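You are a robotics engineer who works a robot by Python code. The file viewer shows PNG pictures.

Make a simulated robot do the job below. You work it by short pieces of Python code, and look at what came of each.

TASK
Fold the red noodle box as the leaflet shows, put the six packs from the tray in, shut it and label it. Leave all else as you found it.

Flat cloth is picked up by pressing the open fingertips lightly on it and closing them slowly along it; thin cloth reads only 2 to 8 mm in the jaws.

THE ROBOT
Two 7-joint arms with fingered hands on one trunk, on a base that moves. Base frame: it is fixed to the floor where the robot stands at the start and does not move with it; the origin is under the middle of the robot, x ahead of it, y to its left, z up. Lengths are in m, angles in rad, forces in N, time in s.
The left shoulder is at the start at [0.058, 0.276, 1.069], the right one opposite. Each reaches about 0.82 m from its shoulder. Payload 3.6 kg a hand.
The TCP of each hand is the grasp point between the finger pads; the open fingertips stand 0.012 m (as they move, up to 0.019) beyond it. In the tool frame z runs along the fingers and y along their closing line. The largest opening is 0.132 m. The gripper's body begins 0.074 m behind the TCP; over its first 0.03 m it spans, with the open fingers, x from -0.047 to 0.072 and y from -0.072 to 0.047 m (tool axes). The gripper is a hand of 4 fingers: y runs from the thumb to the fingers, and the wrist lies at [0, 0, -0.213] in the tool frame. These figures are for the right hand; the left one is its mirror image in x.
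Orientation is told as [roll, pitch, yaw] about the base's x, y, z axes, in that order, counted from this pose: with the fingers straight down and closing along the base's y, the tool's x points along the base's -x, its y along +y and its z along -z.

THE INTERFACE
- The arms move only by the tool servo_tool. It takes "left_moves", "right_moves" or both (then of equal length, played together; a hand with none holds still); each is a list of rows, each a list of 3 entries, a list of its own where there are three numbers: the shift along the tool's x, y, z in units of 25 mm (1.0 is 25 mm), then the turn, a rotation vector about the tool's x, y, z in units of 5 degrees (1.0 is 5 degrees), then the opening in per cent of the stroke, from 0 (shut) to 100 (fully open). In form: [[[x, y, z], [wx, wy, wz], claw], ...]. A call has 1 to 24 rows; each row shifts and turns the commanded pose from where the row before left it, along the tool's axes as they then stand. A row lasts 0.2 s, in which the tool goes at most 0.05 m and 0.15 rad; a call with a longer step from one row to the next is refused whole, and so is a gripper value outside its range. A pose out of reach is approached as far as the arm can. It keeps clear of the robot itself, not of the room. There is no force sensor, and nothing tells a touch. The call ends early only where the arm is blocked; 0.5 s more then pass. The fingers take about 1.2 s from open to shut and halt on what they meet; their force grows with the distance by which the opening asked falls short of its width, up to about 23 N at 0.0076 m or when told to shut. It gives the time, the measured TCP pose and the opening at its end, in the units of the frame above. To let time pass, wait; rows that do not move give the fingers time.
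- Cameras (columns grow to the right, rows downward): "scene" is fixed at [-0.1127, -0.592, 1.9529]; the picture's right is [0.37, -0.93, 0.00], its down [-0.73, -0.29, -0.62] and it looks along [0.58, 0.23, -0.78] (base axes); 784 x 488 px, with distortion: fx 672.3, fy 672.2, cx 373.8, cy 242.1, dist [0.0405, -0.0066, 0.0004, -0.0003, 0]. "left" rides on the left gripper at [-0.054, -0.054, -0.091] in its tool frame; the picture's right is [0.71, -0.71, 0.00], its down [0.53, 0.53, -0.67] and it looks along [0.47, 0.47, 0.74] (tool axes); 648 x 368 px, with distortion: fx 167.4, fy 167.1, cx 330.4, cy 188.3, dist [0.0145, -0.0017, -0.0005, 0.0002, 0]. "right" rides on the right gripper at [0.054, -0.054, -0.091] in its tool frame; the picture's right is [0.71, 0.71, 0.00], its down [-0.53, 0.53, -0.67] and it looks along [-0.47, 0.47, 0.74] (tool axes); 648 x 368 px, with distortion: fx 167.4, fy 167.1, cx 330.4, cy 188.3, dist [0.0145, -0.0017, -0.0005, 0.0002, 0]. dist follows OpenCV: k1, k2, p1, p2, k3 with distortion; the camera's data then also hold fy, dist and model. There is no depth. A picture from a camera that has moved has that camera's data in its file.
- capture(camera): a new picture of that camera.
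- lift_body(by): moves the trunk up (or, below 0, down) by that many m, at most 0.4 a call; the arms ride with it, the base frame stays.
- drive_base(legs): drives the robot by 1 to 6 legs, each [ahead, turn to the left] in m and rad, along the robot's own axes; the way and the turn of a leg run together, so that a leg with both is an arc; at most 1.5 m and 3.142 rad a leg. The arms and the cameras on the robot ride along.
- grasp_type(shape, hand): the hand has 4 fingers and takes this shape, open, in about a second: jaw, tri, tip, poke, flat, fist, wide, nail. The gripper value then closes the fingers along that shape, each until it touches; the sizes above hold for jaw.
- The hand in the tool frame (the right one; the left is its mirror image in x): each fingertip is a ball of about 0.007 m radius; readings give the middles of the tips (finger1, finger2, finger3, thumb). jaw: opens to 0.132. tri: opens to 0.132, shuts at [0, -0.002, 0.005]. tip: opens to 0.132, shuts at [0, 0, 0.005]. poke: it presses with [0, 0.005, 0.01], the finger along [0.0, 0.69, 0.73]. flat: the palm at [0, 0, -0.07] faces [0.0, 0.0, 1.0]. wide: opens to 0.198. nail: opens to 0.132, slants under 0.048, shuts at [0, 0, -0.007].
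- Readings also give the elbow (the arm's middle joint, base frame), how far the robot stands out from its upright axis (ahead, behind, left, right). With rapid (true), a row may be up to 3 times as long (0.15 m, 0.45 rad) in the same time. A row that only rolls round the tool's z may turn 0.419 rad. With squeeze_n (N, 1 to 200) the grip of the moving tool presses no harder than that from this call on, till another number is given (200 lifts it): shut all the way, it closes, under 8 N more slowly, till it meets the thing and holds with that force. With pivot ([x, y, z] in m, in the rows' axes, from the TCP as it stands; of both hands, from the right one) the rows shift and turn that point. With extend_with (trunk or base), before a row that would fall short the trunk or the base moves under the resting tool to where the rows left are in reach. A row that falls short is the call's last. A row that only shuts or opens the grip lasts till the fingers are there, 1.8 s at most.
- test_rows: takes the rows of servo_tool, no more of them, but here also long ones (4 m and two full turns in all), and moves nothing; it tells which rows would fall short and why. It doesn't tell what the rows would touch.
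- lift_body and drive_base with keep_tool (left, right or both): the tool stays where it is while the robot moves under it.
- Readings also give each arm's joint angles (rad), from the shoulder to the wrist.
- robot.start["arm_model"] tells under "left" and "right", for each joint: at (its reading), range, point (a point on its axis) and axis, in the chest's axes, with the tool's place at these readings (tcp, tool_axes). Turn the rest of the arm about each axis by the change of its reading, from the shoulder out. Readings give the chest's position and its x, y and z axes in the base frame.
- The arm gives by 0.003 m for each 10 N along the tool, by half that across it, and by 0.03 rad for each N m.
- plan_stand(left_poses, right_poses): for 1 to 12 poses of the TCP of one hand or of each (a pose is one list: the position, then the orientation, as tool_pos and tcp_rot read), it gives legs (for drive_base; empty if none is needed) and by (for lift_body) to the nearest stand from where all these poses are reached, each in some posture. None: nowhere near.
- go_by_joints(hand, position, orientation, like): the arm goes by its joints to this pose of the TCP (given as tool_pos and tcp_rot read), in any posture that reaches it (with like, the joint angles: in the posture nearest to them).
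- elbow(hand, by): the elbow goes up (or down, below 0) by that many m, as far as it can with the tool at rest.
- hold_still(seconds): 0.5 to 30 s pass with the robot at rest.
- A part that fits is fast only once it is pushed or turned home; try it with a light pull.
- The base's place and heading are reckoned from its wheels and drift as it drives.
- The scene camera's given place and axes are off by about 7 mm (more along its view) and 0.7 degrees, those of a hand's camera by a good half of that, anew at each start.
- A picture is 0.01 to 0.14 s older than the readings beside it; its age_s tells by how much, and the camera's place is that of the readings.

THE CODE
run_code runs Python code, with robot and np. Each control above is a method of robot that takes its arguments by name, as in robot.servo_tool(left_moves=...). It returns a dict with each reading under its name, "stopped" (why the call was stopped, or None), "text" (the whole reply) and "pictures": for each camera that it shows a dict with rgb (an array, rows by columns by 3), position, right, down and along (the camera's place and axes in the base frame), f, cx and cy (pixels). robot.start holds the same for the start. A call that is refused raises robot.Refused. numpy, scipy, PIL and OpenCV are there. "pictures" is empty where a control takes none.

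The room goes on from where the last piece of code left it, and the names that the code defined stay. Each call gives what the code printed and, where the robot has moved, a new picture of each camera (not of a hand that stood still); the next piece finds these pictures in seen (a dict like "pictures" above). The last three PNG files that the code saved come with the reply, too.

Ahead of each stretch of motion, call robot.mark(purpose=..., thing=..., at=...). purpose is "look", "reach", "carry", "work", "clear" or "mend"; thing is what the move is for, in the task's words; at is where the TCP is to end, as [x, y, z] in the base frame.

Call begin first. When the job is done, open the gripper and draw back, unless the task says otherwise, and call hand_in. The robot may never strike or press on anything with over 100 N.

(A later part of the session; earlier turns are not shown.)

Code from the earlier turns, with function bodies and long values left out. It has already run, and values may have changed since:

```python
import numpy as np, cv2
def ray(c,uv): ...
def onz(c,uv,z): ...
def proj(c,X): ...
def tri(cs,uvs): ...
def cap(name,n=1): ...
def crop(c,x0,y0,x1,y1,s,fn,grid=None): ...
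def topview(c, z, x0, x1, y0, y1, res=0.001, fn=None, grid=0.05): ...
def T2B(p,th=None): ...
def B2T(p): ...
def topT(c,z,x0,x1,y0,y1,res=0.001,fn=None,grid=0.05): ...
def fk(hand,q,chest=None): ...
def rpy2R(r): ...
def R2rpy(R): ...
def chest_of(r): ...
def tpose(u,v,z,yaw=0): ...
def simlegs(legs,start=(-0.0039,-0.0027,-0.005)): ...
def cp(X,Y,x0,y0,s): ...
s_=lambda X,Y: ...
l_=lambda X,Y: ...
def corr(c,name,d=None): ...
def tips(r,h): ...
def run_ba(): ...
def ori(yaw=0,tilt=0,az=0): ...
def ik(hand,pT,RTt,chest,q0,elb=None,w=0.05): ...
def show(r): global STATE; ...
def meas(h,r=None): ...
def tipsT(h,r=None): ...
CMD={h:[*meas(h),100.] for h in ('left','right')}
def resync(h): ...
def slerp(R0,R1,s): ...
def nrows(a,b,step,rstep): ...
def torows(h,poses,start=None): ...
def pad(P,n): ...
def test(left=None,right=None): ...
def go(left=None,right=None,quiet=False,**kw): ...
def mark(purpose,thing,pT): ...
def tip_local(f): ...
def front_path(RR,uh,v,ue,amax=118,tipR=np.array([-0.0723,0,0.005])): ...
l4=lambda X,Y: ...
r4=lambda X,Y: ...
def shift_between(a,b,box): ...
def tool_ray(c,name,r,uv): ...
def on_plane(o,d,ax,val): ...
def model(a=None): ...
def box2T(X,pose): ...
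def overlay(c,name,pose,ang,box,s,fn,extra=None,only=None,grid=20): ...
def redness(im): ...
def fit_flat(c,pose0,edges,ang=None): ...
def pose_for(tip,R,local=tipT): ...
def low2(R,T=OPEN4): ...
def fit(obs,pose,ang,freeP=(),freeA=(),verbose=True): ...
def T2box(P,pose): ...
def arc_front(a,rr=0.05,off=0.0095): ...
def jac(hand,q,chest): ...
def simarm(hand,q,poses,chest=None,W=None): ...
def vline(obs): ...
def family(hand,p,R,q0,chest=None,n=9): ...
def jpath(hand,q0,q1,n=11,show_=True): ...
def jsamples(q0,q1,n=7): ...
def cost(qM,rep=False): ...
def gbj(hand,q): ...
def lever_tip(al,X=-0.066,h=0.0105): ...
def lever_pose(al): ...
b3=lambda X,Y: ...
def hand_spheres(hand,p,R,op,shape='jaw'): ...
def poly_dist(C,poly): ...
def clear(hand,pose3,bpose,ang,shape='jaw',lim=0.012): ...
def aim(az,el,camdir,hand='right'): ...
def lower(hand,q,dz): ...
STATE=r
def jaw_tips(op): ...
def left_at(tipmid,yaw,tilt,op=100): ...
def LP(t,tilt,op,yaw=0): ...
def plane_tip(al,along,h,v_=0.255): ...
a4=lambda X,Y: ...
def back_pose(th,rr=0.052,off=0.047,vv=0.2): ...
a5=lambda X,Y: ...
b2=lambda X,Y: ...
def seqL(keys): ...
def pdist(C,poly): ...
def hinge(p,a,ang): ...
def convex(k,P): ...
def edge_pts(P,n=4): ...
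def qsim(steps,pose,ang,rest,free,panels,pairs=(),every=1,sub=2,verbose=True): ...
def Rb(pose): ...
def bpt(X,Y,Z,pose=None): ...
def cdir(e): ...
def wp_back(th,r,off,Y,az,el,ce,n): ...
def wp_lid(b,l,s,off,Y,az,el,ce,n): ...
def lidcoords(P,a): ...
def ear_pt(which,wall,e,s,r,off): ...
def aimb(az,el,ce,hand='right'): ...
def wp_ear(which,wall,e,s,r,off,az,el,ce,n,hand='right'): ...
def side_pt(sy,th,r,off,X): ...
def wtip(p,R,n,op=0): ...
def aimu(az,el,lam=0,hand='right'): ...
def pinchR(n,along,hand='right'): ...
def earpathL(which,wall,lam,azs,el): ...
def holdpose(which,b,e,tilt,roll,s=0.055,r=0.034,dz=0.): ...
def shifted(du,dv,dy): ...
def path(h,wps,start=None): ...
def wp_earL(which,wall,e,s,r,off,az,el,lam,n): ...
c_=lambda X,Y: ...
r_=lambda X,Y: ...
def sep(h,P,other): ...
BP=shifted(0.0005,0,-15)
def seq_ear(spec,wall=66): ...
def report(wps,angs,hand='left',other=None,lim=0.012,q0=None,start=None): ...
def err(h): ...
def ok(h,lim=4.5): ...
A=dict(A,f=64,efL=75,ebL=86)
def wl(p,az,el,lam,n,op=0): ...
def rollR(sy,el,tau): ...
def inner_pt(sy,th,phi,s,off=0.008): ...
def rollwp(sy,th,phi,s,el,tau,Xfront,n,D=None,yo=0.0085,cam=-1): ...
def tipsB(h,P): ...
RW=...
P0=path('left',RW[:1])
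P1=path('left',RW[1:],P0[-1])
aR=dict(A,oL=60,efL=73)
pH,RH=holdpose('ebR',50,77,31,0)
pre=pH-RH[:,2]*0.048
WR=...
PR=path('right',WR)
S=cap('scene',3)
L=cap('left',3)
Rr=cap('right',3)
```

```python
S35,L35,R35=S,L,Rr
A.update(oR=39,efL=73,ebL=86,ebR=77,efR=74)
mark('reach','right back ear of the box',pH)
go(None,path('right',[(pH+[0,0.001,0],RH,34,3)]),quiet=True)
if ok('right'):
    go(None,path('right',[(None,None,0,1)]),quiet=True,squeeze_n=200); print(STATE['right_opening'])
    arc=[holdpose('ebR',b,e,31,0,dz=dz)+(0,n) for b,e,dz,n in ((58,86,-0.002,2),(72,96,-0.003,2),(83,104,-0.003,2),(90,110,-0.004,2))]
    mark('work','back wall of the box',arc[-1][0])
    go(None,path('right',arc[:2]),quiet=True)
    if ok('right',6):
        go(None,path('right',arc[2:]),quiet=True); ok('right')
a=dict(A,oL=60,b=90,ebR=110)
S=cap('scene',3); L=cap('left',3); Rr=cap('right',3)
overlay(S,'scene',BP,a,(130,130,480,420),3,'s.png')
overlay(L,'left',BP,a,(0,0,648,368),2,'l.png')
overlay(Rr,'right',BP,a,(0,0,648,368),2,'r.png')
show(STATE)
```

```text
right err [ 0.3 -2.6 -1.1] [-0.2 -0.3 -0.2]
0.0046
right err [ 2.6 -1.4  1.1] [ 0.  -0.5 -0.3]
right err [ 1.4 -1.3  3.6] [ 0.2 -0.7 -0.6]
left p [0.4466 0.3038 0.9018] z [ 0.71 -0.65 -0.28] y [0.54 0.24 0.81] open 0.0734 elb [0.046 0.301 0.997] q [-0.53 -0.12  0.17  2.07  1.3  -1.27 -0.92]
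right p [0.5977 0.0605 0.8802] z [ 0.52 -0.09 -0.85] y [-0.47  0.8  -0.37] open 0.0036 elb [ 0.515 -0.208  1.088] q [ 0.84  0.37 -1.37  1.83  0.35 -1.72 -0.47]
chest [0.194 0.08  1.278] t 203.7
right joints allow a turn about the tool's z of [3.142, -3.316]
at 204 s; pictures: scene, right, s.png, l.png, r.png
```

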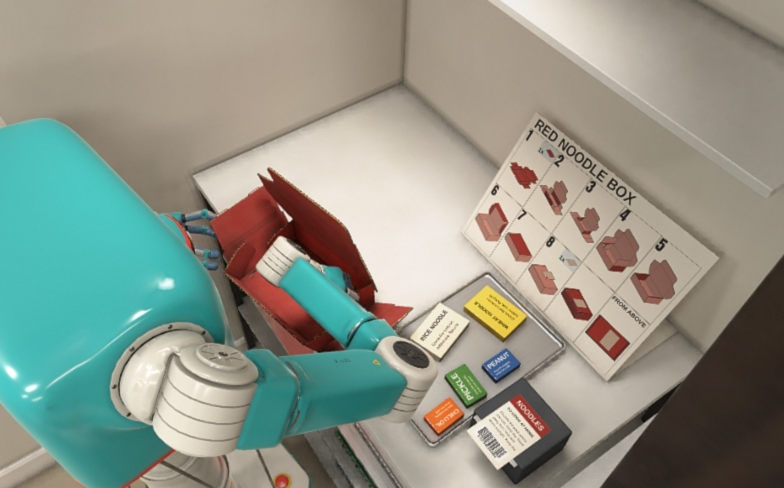

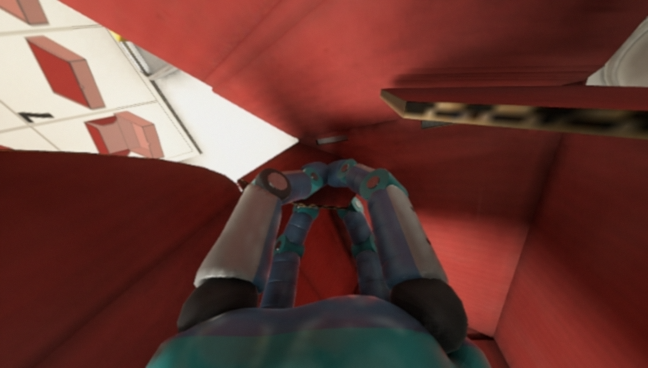

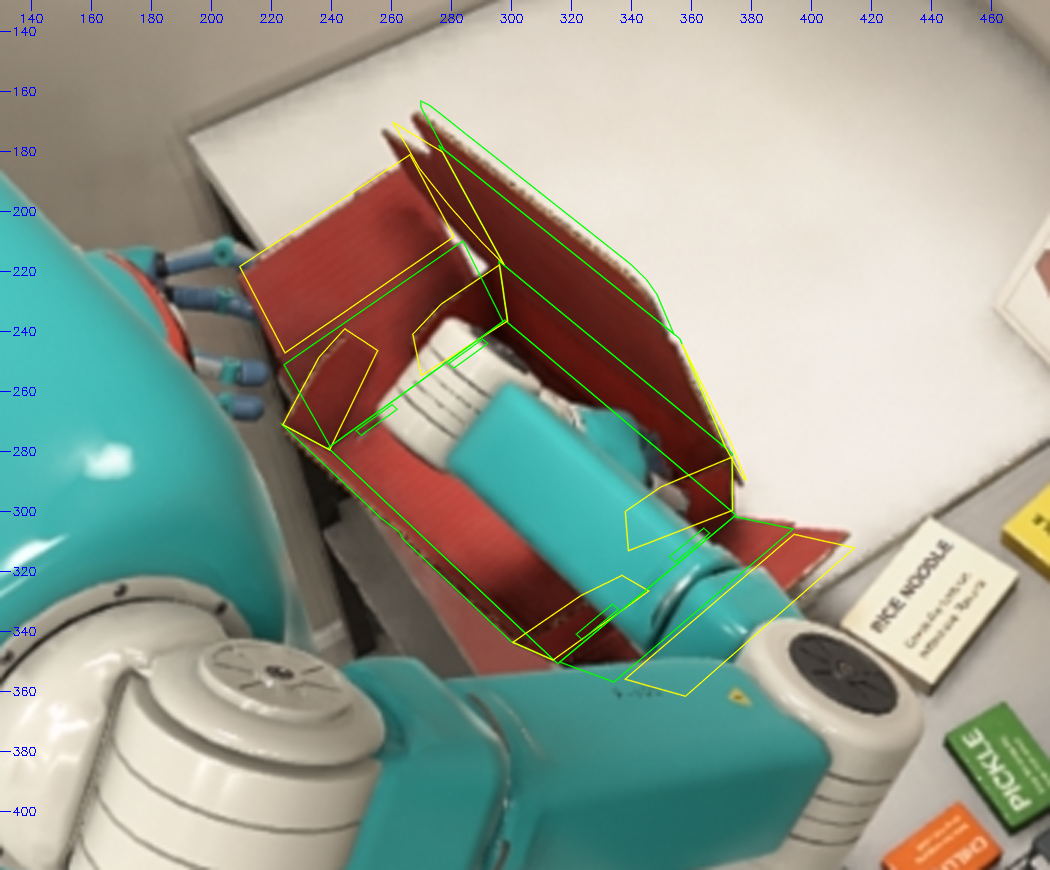

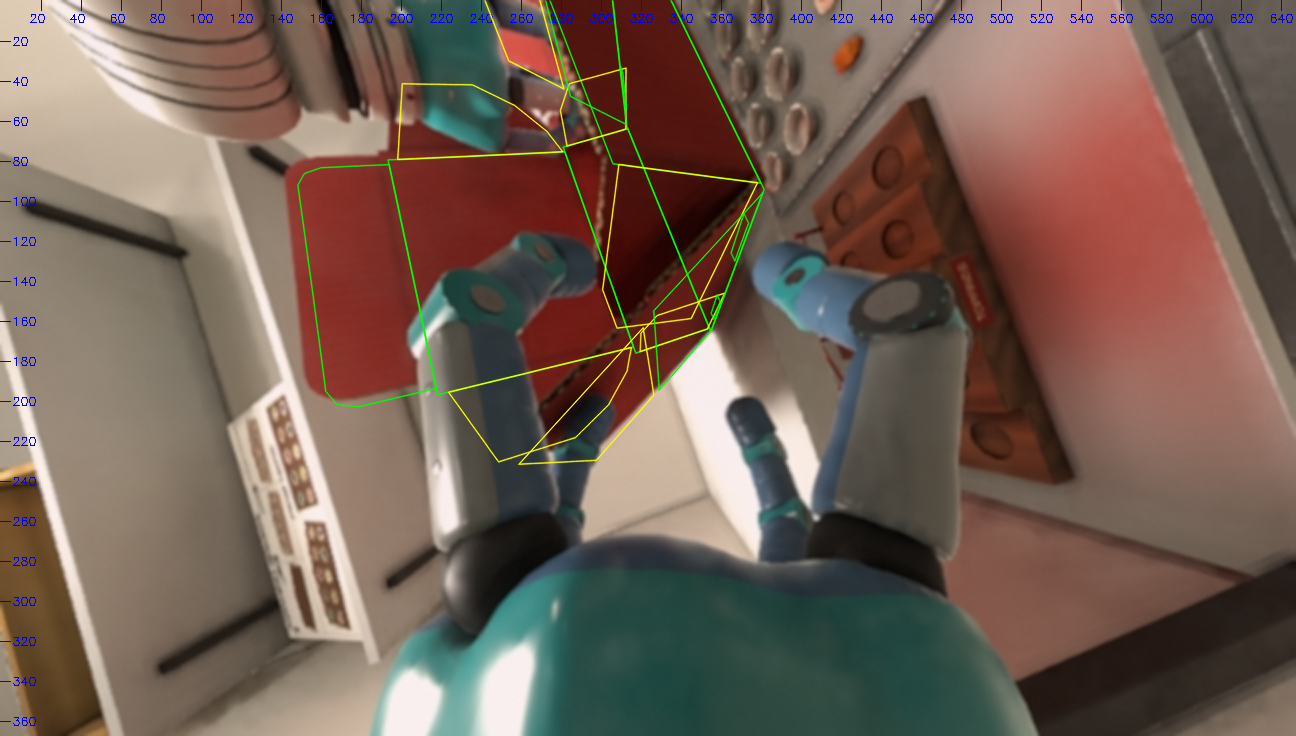

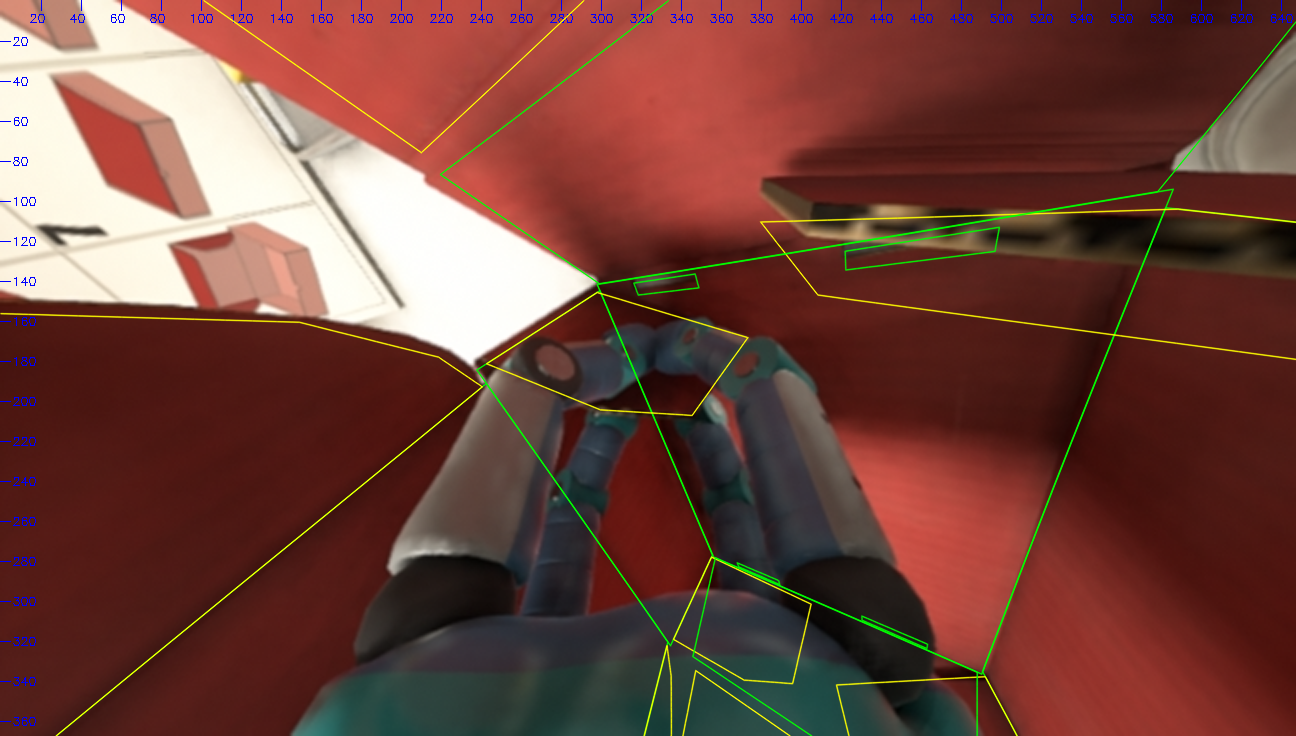

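```python
S36,L36,R36=S,L,Rr
obs=[(S,'scene','t',6,cp(415,118,130,130,3)),(S,'scene','d'+'L',4,cp(384,132,130,130,3))]
p_,a_=fit(obs[1:],list(BP)+[0,0],dict(a),(),('l',))
def pp(a,k1,k2):
    M=model(a); P=M[k1]; pts=np.vstack([np.linspace(P[i],P[(i+1)%len(P)],40) for i in range(len(P))]); Q=M[k2]; qts=np.vstack([np.linspace(Q[i],Q[(i+1)%len(Q)],40) for i in range(len(Q))])
    return min(poly_dist(pts,Q).min(),poly_dist(qts,P).min())
for b in (76,79,82,85,90):
    print(b,[(th,ph,round(min(pp(dict(A,b=b,l=17,oL=th,iL=ph),'iL',k) for k in('dL','l'))*1000)) for th,ph in ((70,0),(80,10),(90,20),(90,40),(90,60),(90,70),(90,80),(90,90))])
```

```text
pose [ 0.5558  0.1492 10.4737  0.      0.    ] {'l': 18.1} res 0.4
76 [(70, 0, 21), (80, 10, 20), (90, 20, 21), (90, 40, 21), (90, 60, 22), (90, 70, 22), (90, 80, 22), (90, 90, 22)]
79 [(70, 0, 14), (80, 10, 13), (90, 20, 13), (90, 40, 15), (90, 60, 17), (90, 70, 18), (90, 80, 18), (90, 90, 18)]
82 [(70, 0, 7), (80, 10, 6), (90, 20, 6), (90, 40, 8), (90, 60, 11), (90, 70, 13), (90, 80, 14), (90, 90, 14)]
85 [(70, 0, 0), (80, 10, 0), (90, 20, 0), (90, 40, 2), (90, 60, 5), (90, 70, 8), (90, 80, 10), (90, 90, 11)]
90 [(70, 0, 0), (80, 10, 0), (90, 20, 0), (90, 40, 0), (90, 60, 0), (90, 70, 0), (90, 80, 3), (90, 90, 4)]
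at 204 s; pictures: none, as the robot has not moved
```

```python
A['l']=18
h79=holdpose('ebR',79,102,31,0,dz=-0.004)+(0,3)
mark('work','left inner wall of the box',RW[3][0])
go(None,path('right',[h79]),quiet=True); ok('right',6)
go(path('left',RW[1:3]),None,quiet=True)
S=cap('scene',3); L=cap('left',3)
ok('left')
a=dict(A,oL=88,iL=40,b=79,ebR=102,efL=90,ebL=90)
overlay(S,'scene',BP,a,(130,130,480,420),3,'s.png')
overlay(L,'left',BP,a,(0,0,648,368),2,'l.png')
show(STATE)
```

```text
right err [ 0.4 -0.9  0.3] [ 0.4 -0.6 -0.2]
left err [ 2.1 -0.8 -1.1] [-0.4  0.   0.3]
left p [0.4511 0.2321 0.9202] z [ 0.69 -0.55 -0.47] y [0.58 0.04 0.81] open 0.0791 elb [0.019 0.288 1.012] q [-0.64 -0.1  -0.22  2.3   0.76 -1.08 -0.68]
right p [0.6042 0.0538 0.8869] z [ 0.36 -0.04 -0.93] y [-0.64  0.72 -0.28] open 0.0038 elb [ 0.526 -0.227  1.109] q [ 0.89  0.44 -1.29  1.83  0.6  -1.63 -0.7 ]
chest [0.194 0.08  1.278] t 205.9
left joints allow a turn about the tool's z of [5.585, 0.0]
at 206 s; pictures: scene, right, left, s.png, l.png
```

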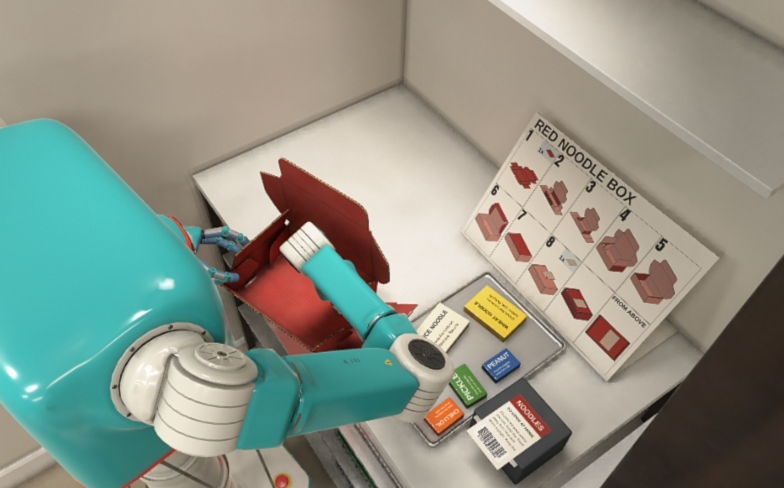

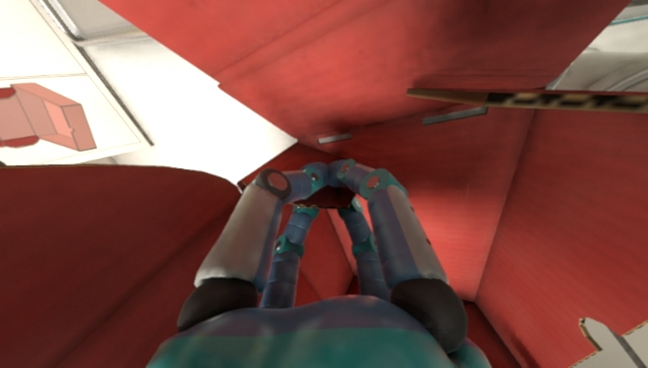

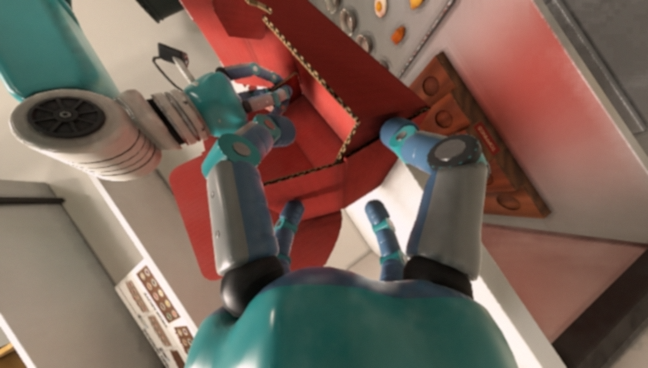

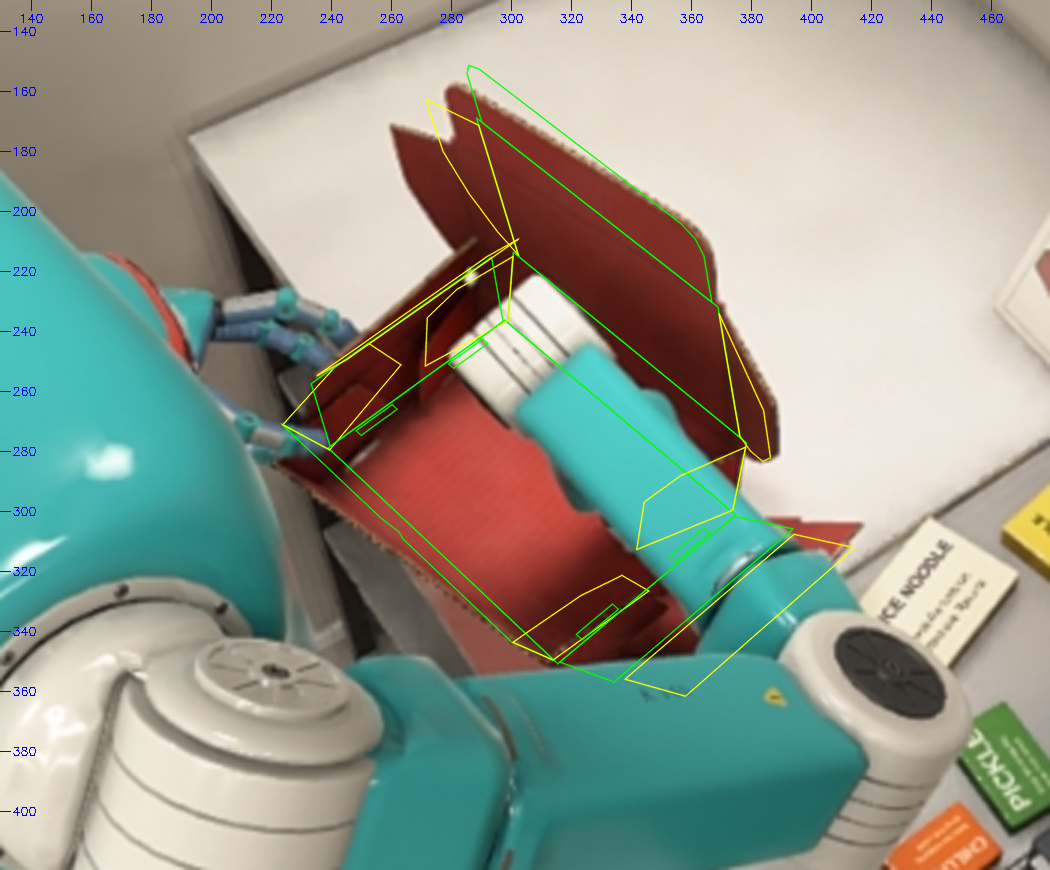

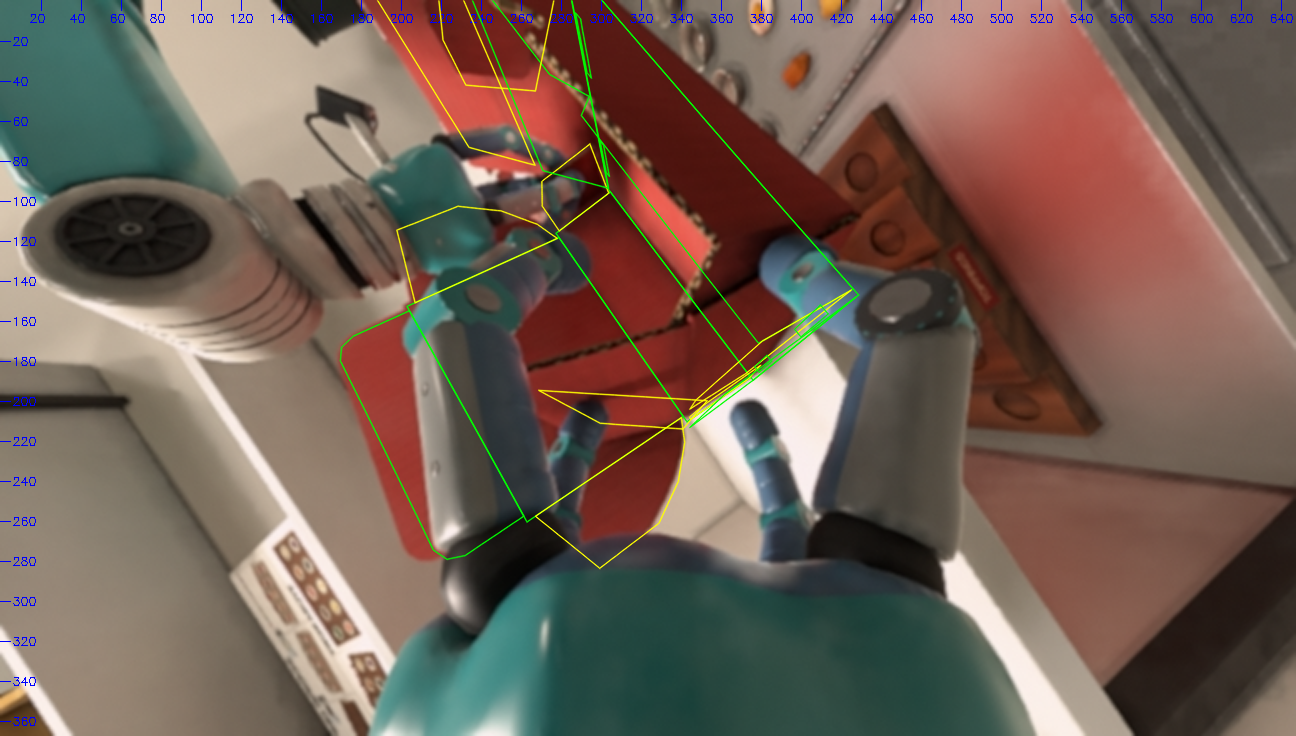

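```python
S37,L37=S,L; R37=cap('right',3)
crop(L,220,0,460,230,4,'l.png',20); crop(S,190,140,430,370,4,'s.png',20); crop(R37,0,0,648,368,2,'r.png',20)
```

```text
at 206 s; pictures: l.png, s.png, r.png
```

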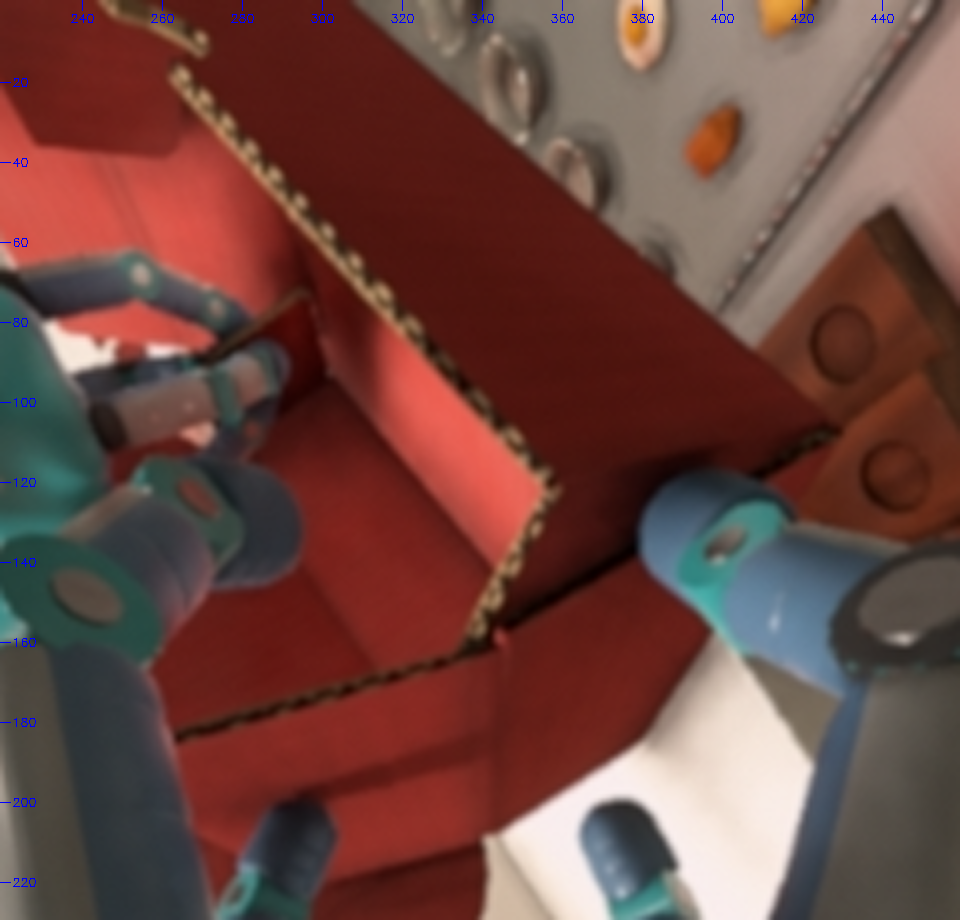

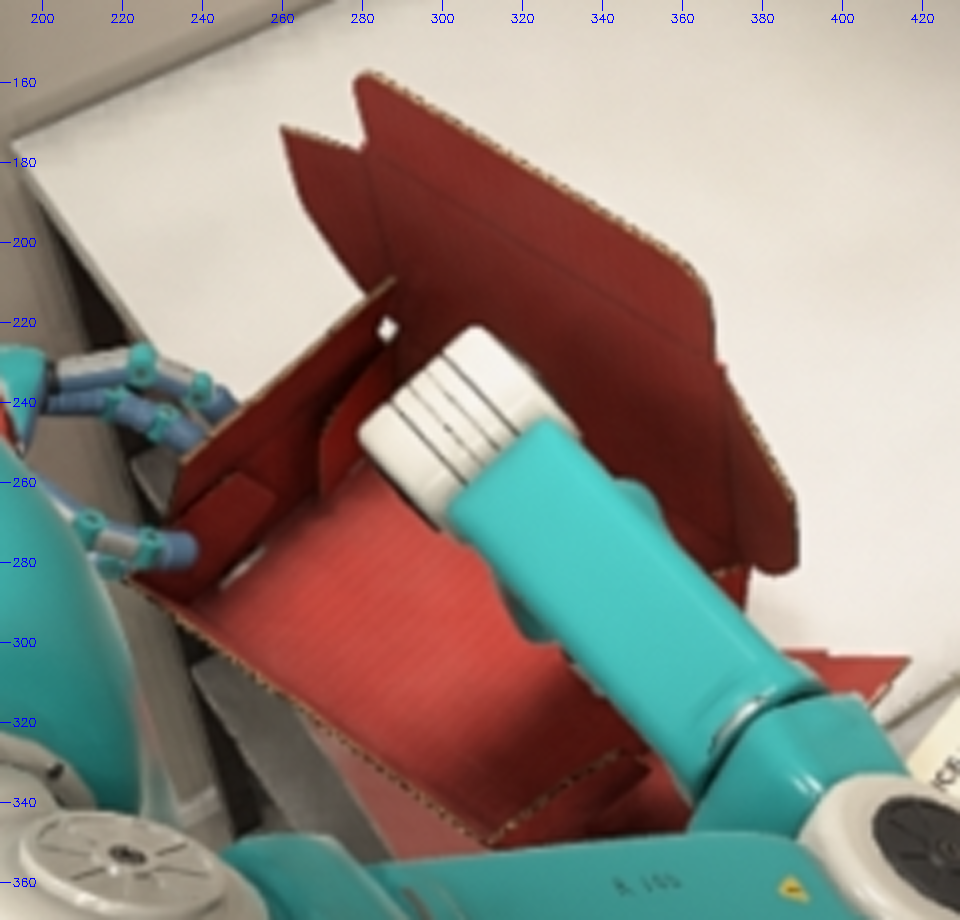

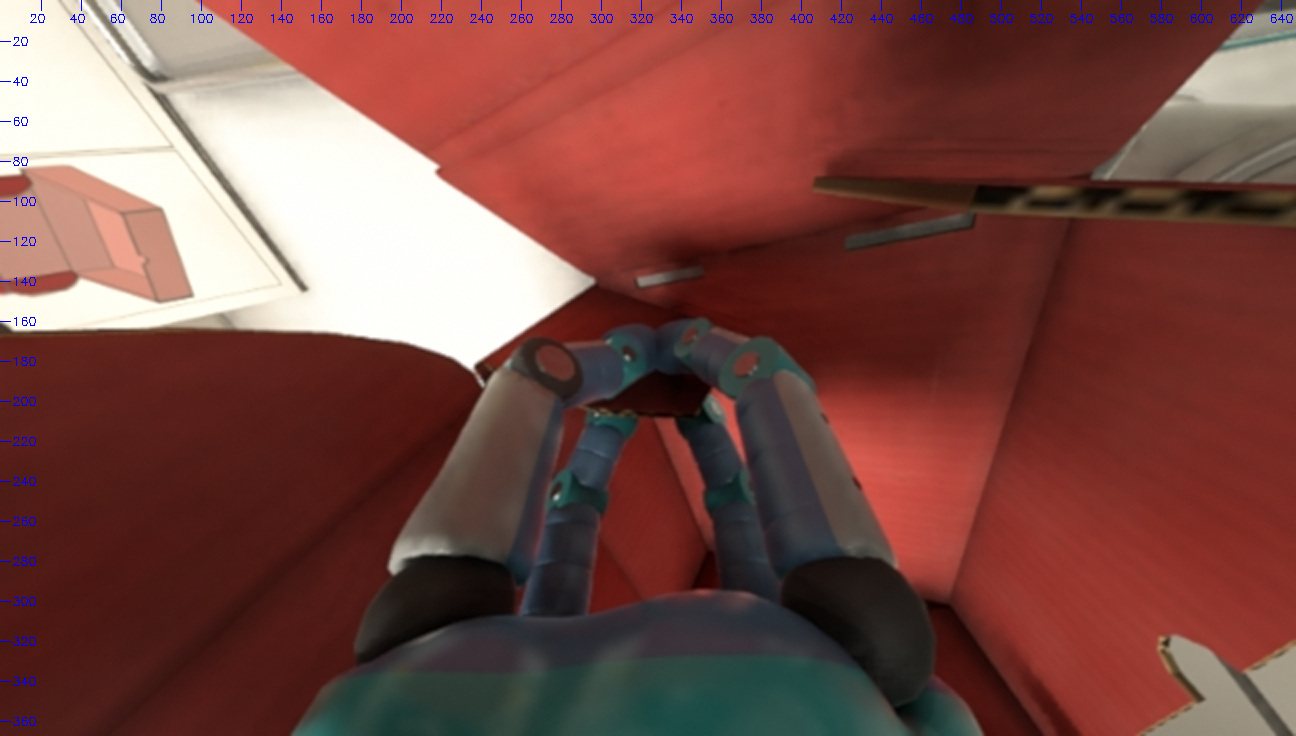

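```python
cl=lambda X,Y:cp(X,Y,220,0,4); cs=lambda X,Y:cp(X,Y,190,140,4); cr=lambda X,Y:cp(X,Y,0,0,2)
obs=[(L37,'left','f',5,cl(552,488)),(L37,'left','f',6,cl(838,430)),(L37,'left','f',('e',4),cl(300,222)),(L37,'left','f',('e',6),cl(500,122)),
     (L37,'left','oL',1,cl(497,634)),(L37,'left','iL',('e',0),cl(200,733)),(L37,'left','oL',2,cl(492,835)),(L37,'left','base',1,cl(328,376)),
     (S37,'scene','dL',4,cs(280,127)),(S37,'scene','iL',2,cs(395,278)),(S37,'scene','iL',1,cs(183,460)),(S37,'scene','f',1,cs(490,843)),(S37,'scene','iR',2,cs(910,659)),(S37,'scene','oR',2,cs(826,652)),(S37,'scene','l',1,cs(722,367)),
     (R37,'right','base',1,cr(595,282)),(R37,'right','base',3,cr(950,602))]
p5,a=fit(obs,list(BP)+[0,0],dict(A,oL=88,iL=30,b=79,ebR=102,efL=100,ebL=90),(0,1,2),('f','oL','iL','b','l','oR'))
overlay(S37,'scene',p5,a,(130,130,480,420),3,'s.png'); overlay(L37,'left',p5,a,(0,0,648,368),2,'l.png')
print(T2box(tipsT('left'),p5[:3]).round(3))
```

```text
pose [ 0.5455  0.1362 17.0822  0.      0.    ] {'f': 68.1, 'oL': 92.2, 'iL': 17.2, 'b': 82.6, 'l': 12.0, 'oR': 42.6} res 2.7
[[-0.09   0.085  0.092]
 [-0.032  0.109  0.114]
 [-0.03   0.146  0.059]
 [-0.085  0.122  0.038]]
at 206 s; pictures: s.png, l.png
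```

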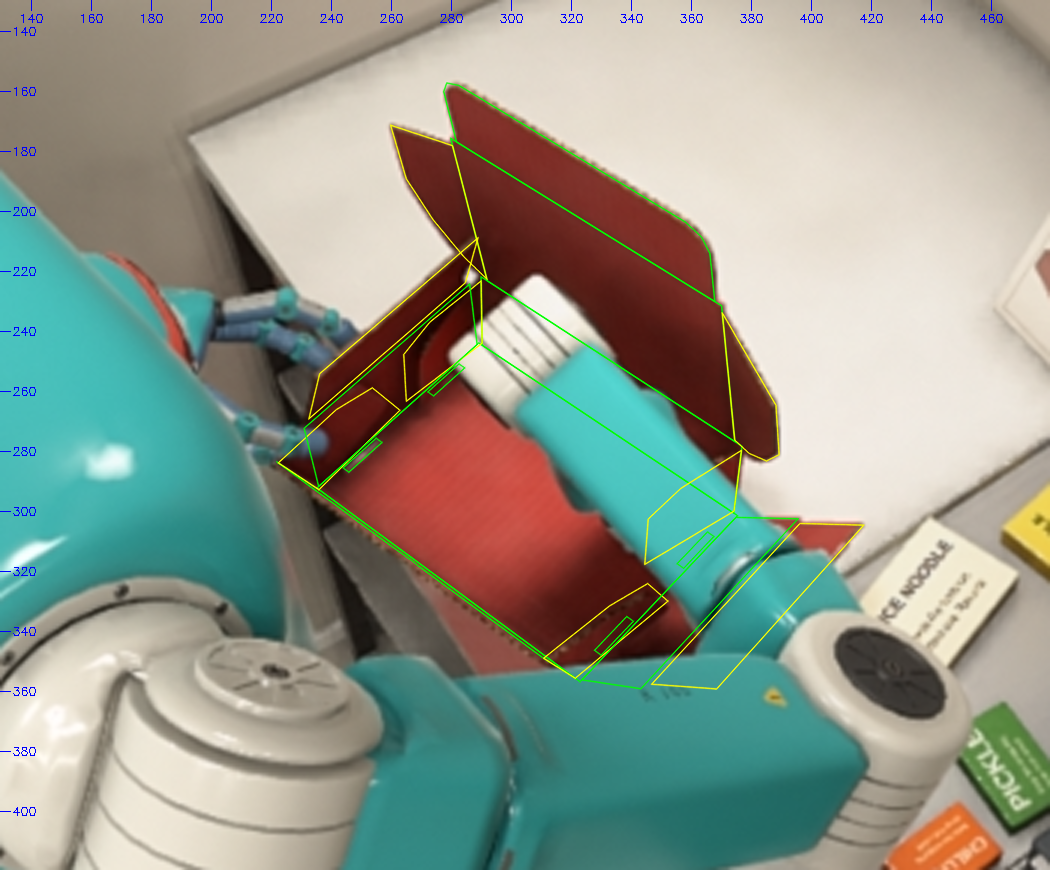

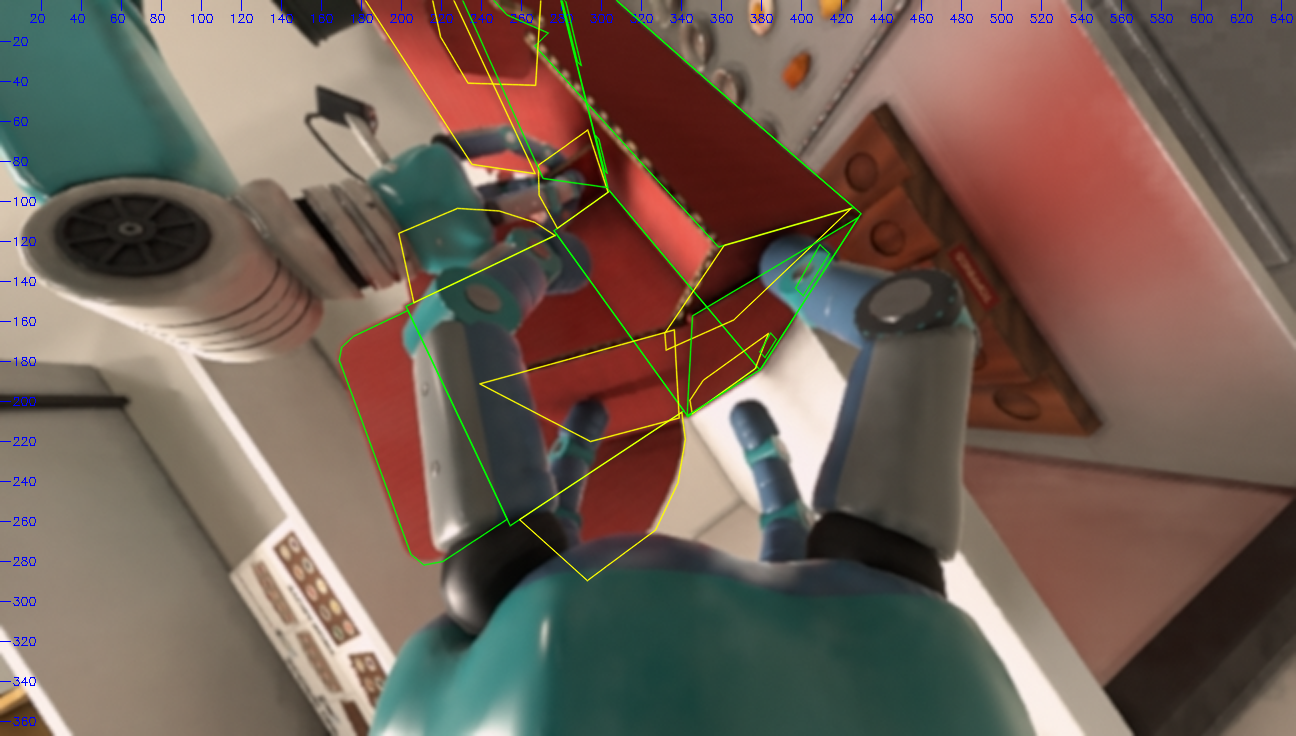

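```python
BP_old=BP; BP=tuple(p5[:3]); A.update(f=67,oL=92,iL=17,b=80,l=16,oR=42,efL=100,ebL=92,ebR=96)
def rollwp(sy,th,phi,s,el,tau,Xfront,n,D=None,yo=0.0085,cam=-1,rho=0):
    h='left' if sy>0 else 'right'; a,xp,o=rollR(sy,el,tau); r=np.radians(rho); xp,o=xp*np.cos(r)-o*np.sin(r),o*np.cos(r)+xp*np.sin(r)
    t=inner_pt(sy,th,phi,s)
    if D is None: D=(0.116+yo-abs(t[1]))/abs(o[1])
    t[0]=Xfront+D*xp[0]-max(0,D*o[0]); c=t-xp*D/2+o*D/2
    R=pinchR(cam*xp,a,h); op=(D/2**.5-0.007)/0.066*100
    return (bpt(*c)-R[:,2]*0.005,R,float(op),n)
RW=[rollwp(1,91,21,0.041,33,30,-0.106,2,D=0.066,rho=3),
    rollwp(1,90,48,0.045,39,33,-0.107,3,D=0.067,rho=2),
    rollwp(1,90,55,0.045,43,33,-0.0865,3,rho=2),
    rollwp(1,90,76,0.046,56,33,-0.0865,3,rho=2),
    rollwp(1,90,95,0.046,66,28,-0.087,3,rho=0),
    rollwp(1,90,120,0.046,77,20,-0.088,3),
    rollwp(1,90,140,0.046,86,13,-0.088,2),
    rollwp(1,90,160,0.046,90,8,-0.088,2)]
print(tipsB('left',CMD['left']).round(3).tolist())
for w in RW: print(round(w[2]),tipsB('left',w).round(3).tolist(),sep('left',w[:3],CMD['right']))
test(path('left',RW))
```

```text
[[-0.092, 0.086, 0.093], [-0.035, 0.111, 0.115], [-0.031, 0.148, 0.06], [-0.088, 0.124, 0.039]]
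60 [[-0.109, 0.08, 0.095], [-0.052, 0.106, 0.115], [-0.049, 0.143, 0.061], [-0.106, 0.117, 0.04]] 0.139
61 [[-0.109, 0.058, 0.085], [-0.053, 0.085, 0.11], [-0.051, 0.128, 0.059], [-0.107, 0.102, 0.034]] 0.12
57 [[-0.088, 0.057, 0.081], [-0.036, 0.081, 0.106], [-0.034, 0.125, 0.061], [-0.086, 0.101, 0.036]] 0.113
60 [[-0.088, 0.051, 0.061], [-0.033, 0.069, 0.092], [-0.031, 0.124, 0.056], [-0.087, 0.106, 0.025]] 0.105
60 [[-0.087, 0.052, 0.048], [-0.029, 0.065, 0.076], [-0.029, 0.124, 0.05], [-0.087, 0.112, 0.022]] 0.103
53 [[-0.088, 0.062, 0.035], [-0.032, 0.067, 0.055], [-0.032, 0.124, 0.042], [-0.088, 0.12, 0.022]] 0.101
43 [[-0.088, 0.073, 0.029], [-0.039, 0.074, 0.04], [-0.039, 0.124, 0.037], [-0.088, 0.124, 0.025]] 0.083
30 [[-0.088, 0.086, 0.023], [-0.05, 0.086, 0.029], [-0.05, 0.124, 0.029], [-0.088, 0.124, 0.023]] 0.07
left 21 every row is in reach
left
at 206 s; pictures: scene
```

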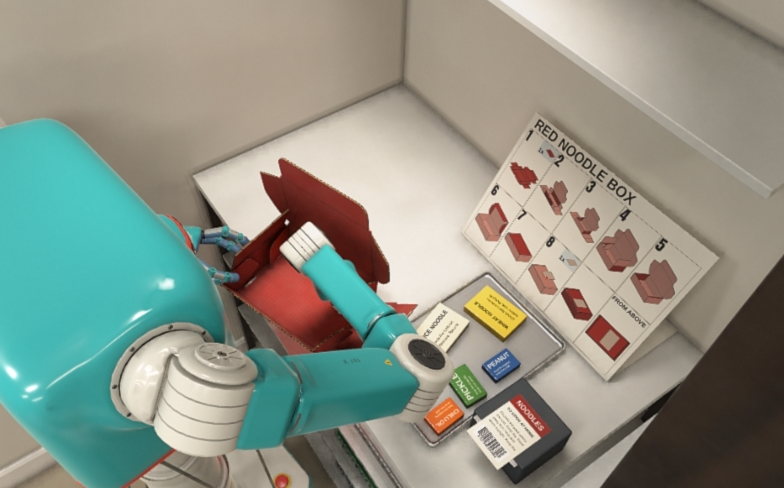

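```python
mark('work','left inner wall of the box',RW[1][0])
go(None,path('right',[(CMD['right'][0]+[0,0,-0.0035],None,None,1)]),quiet=True); ok('right',6)
go(path('left',RW[:2]),None,quiet=True); ok('left'); ok('right',6)
def looks(a,which='SL',box=(130,130,480,420)):
    global S,L,Rr
    if 'S' in which: S=cap('scene',3); overlay(S,'scene',BP,a,box,3,'s.png')
    if 'L' in which: L=cap('left',3); overlay(L,'left',BP,a,(100,0,540,368),2.5 if 0 else 3,'l.png')
    if 'R' in which: Rr=cap('right',3); overlay(Rr,'right',BP,a,(100,0,540,368),3,'r.png')
looks(dict(A,oL=90,iL=48))
print(T2box(tipsT('left'),BP).round(3))
```

```text
right err [-0.  -0.3  3.2] [ 0.3 -0.7 -0.5]
left err [0.4 0.3 0.3] [-0.3  0.1  0.4]
right err [ 1.2 -1.2  3. ] [ 0.3 -0.8 -0.3]
[[-0.107  0.059  0.085]
 [-0.053  0.086  0.108]
 [-0.051  0.128  0.059]
 [-0.106  0.101  0.034]]
at 208 s; pictures: scene, left, s.png, l.png
```

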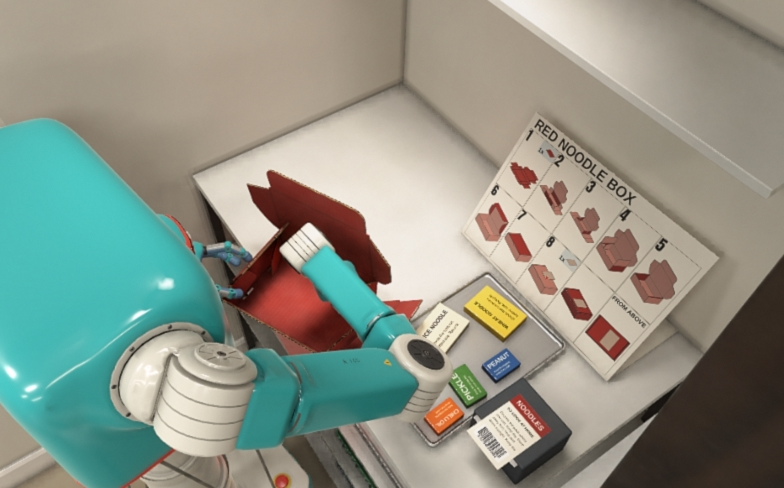

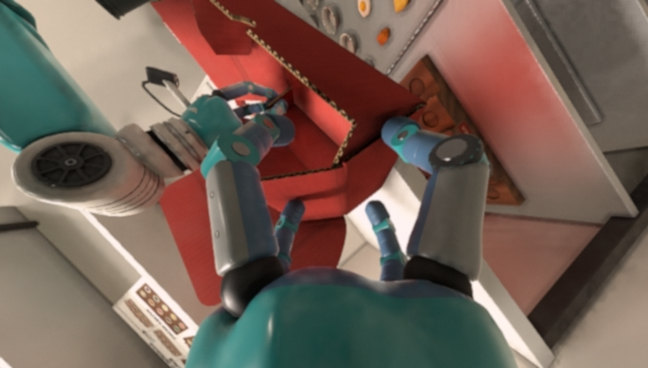

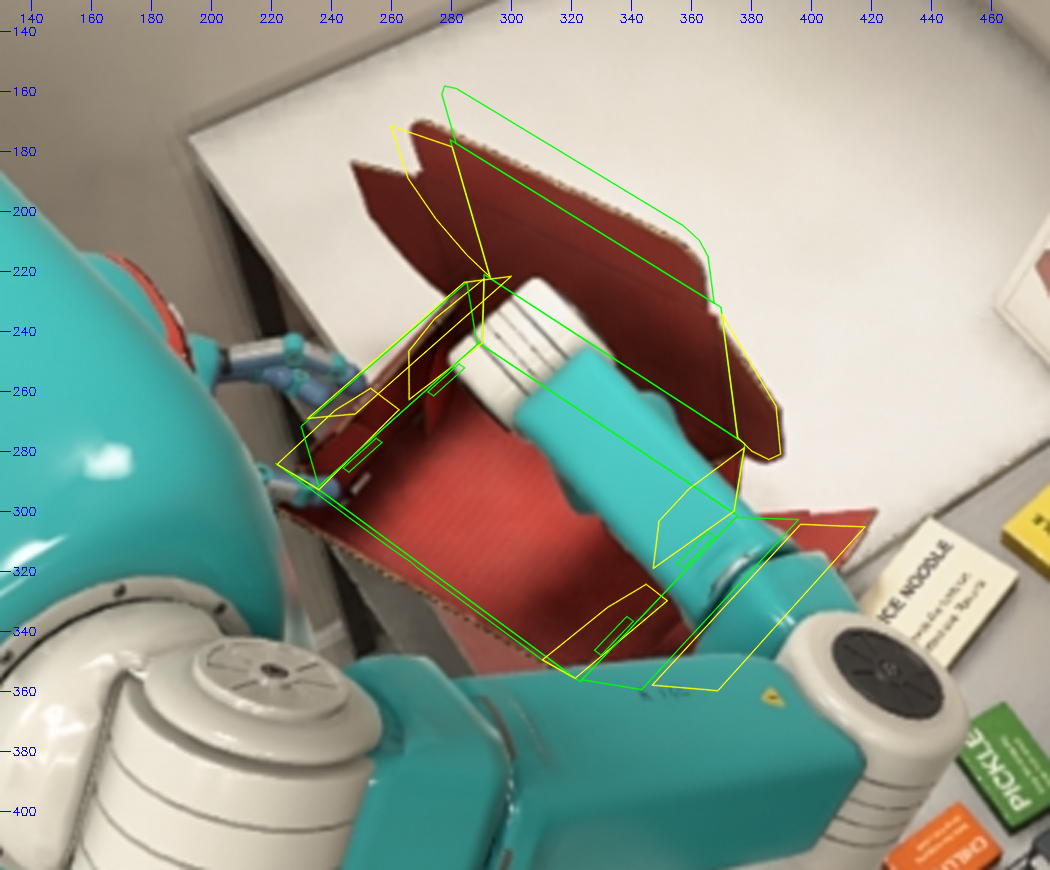

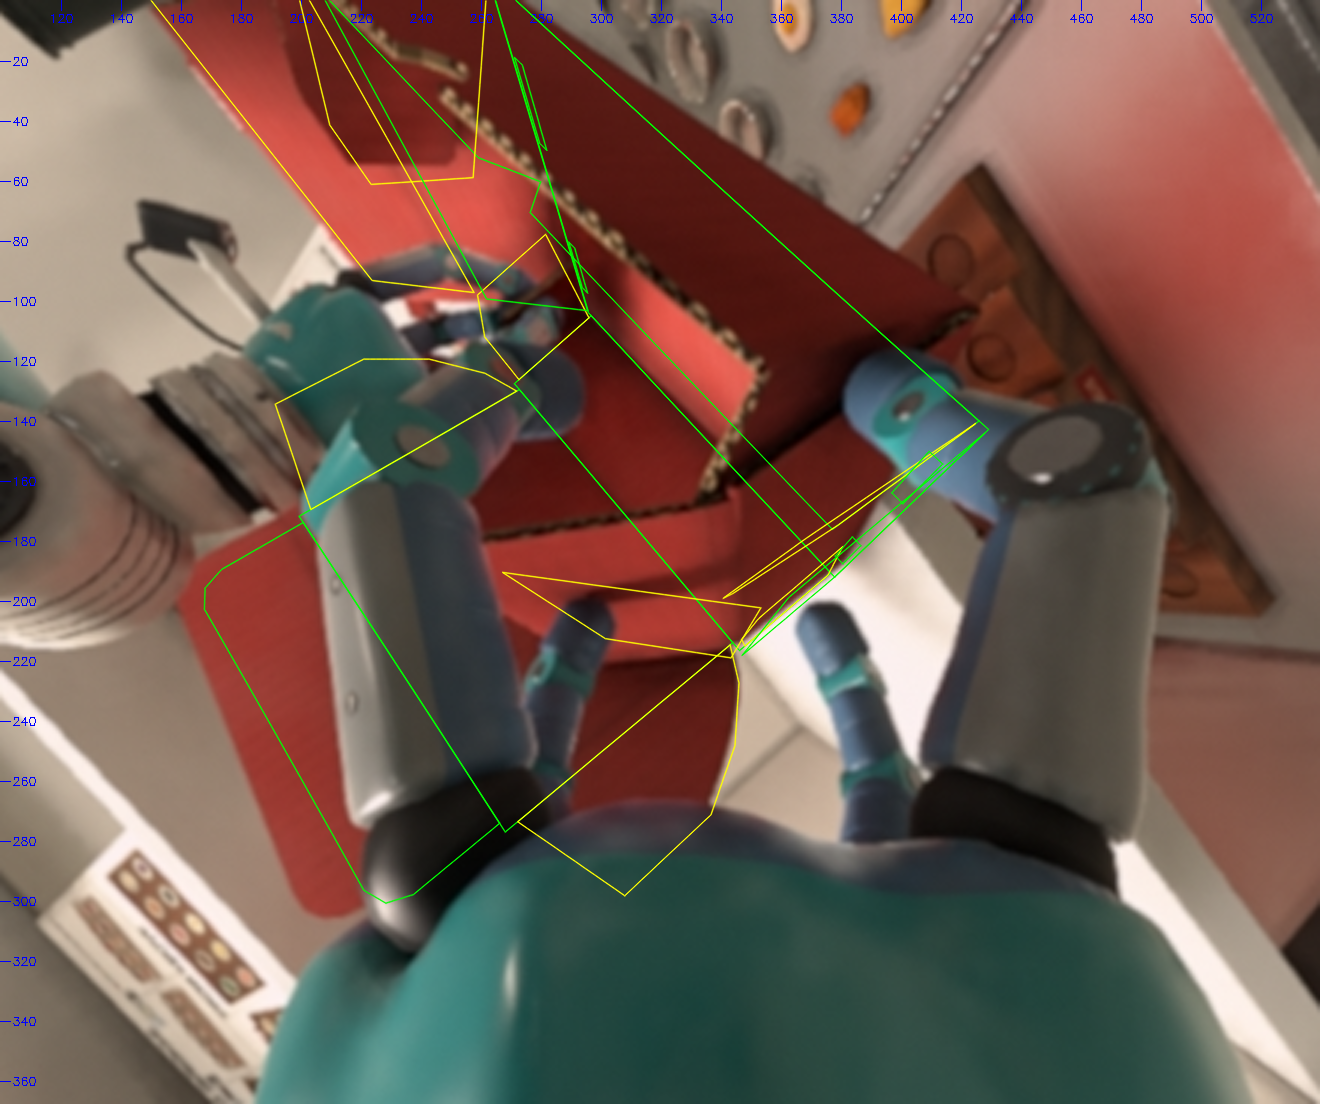

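```python
S38,L38=S,L
cl=lambda X,Y:cp(X,Y,100,0,3); cs=lambda X,Y:cp(X,Y,130,130,3)
obs=[(L,'left','f',5,cl(762,372)),(L,'left','f',6,cl(978,314)),(L,'left','f',('e',4),cl(600,228)),(L,'left','f',('e',6),cl(700,125)),
     (L,'left','oL',1,cl(735,485)),(L,'left','iL',('e',0),cl(500,533)),(L,'left','iL',('e',0),cl(640,512)),(L,'left','oL',2,cl(740,648)),
     (S,'scene','dL',4,cs(351,161)),(S,'scene','f',5,cs(277,507)),(S,'scene','iR',2,cs(878,510)),(S,'scene','oR',2,cs(813,511)),(S,'scene','l',1,cs(720,316)),(S,'scene','f',('e',1),cs(480,625))]
p5,a=fit(obs,list(BP)+[0,0],dict(A,oL=92,iL=30),(0,1,2),('f','oL','iL','l','oR'))
overlay(S,'scene',p5,a,(130,130,480,420),3,'s.png'); overlay(L,'left',p5,a,(100,0,540,368),3,'l.png')
print(T2box(tipsT('left'),p5[:3]).round(3), box2T([0.078,-0.113,0],p5[:3]),box2T([0.078,-0.113,0],BP_old))
```

```text
pose [ 0.5385  0.1243 24.0514  0.      0.    ] {'f': 66.8, 'oL': 93.1, 'iL': 32.8, 'l': 18.8, 'oR': 41.1} res 3.0
[[-0.088  0.08   0.085]
 [-0.03   0.1    0.108]
 [-0.024  0.141  0.059]
 [-0.082  0.121  0.034]] [0.65579067 0.05287312 0.8423    ] [0.65304586 0.05225623 0.8423    ]
at 208 s; pictures: s.png, l.png
```

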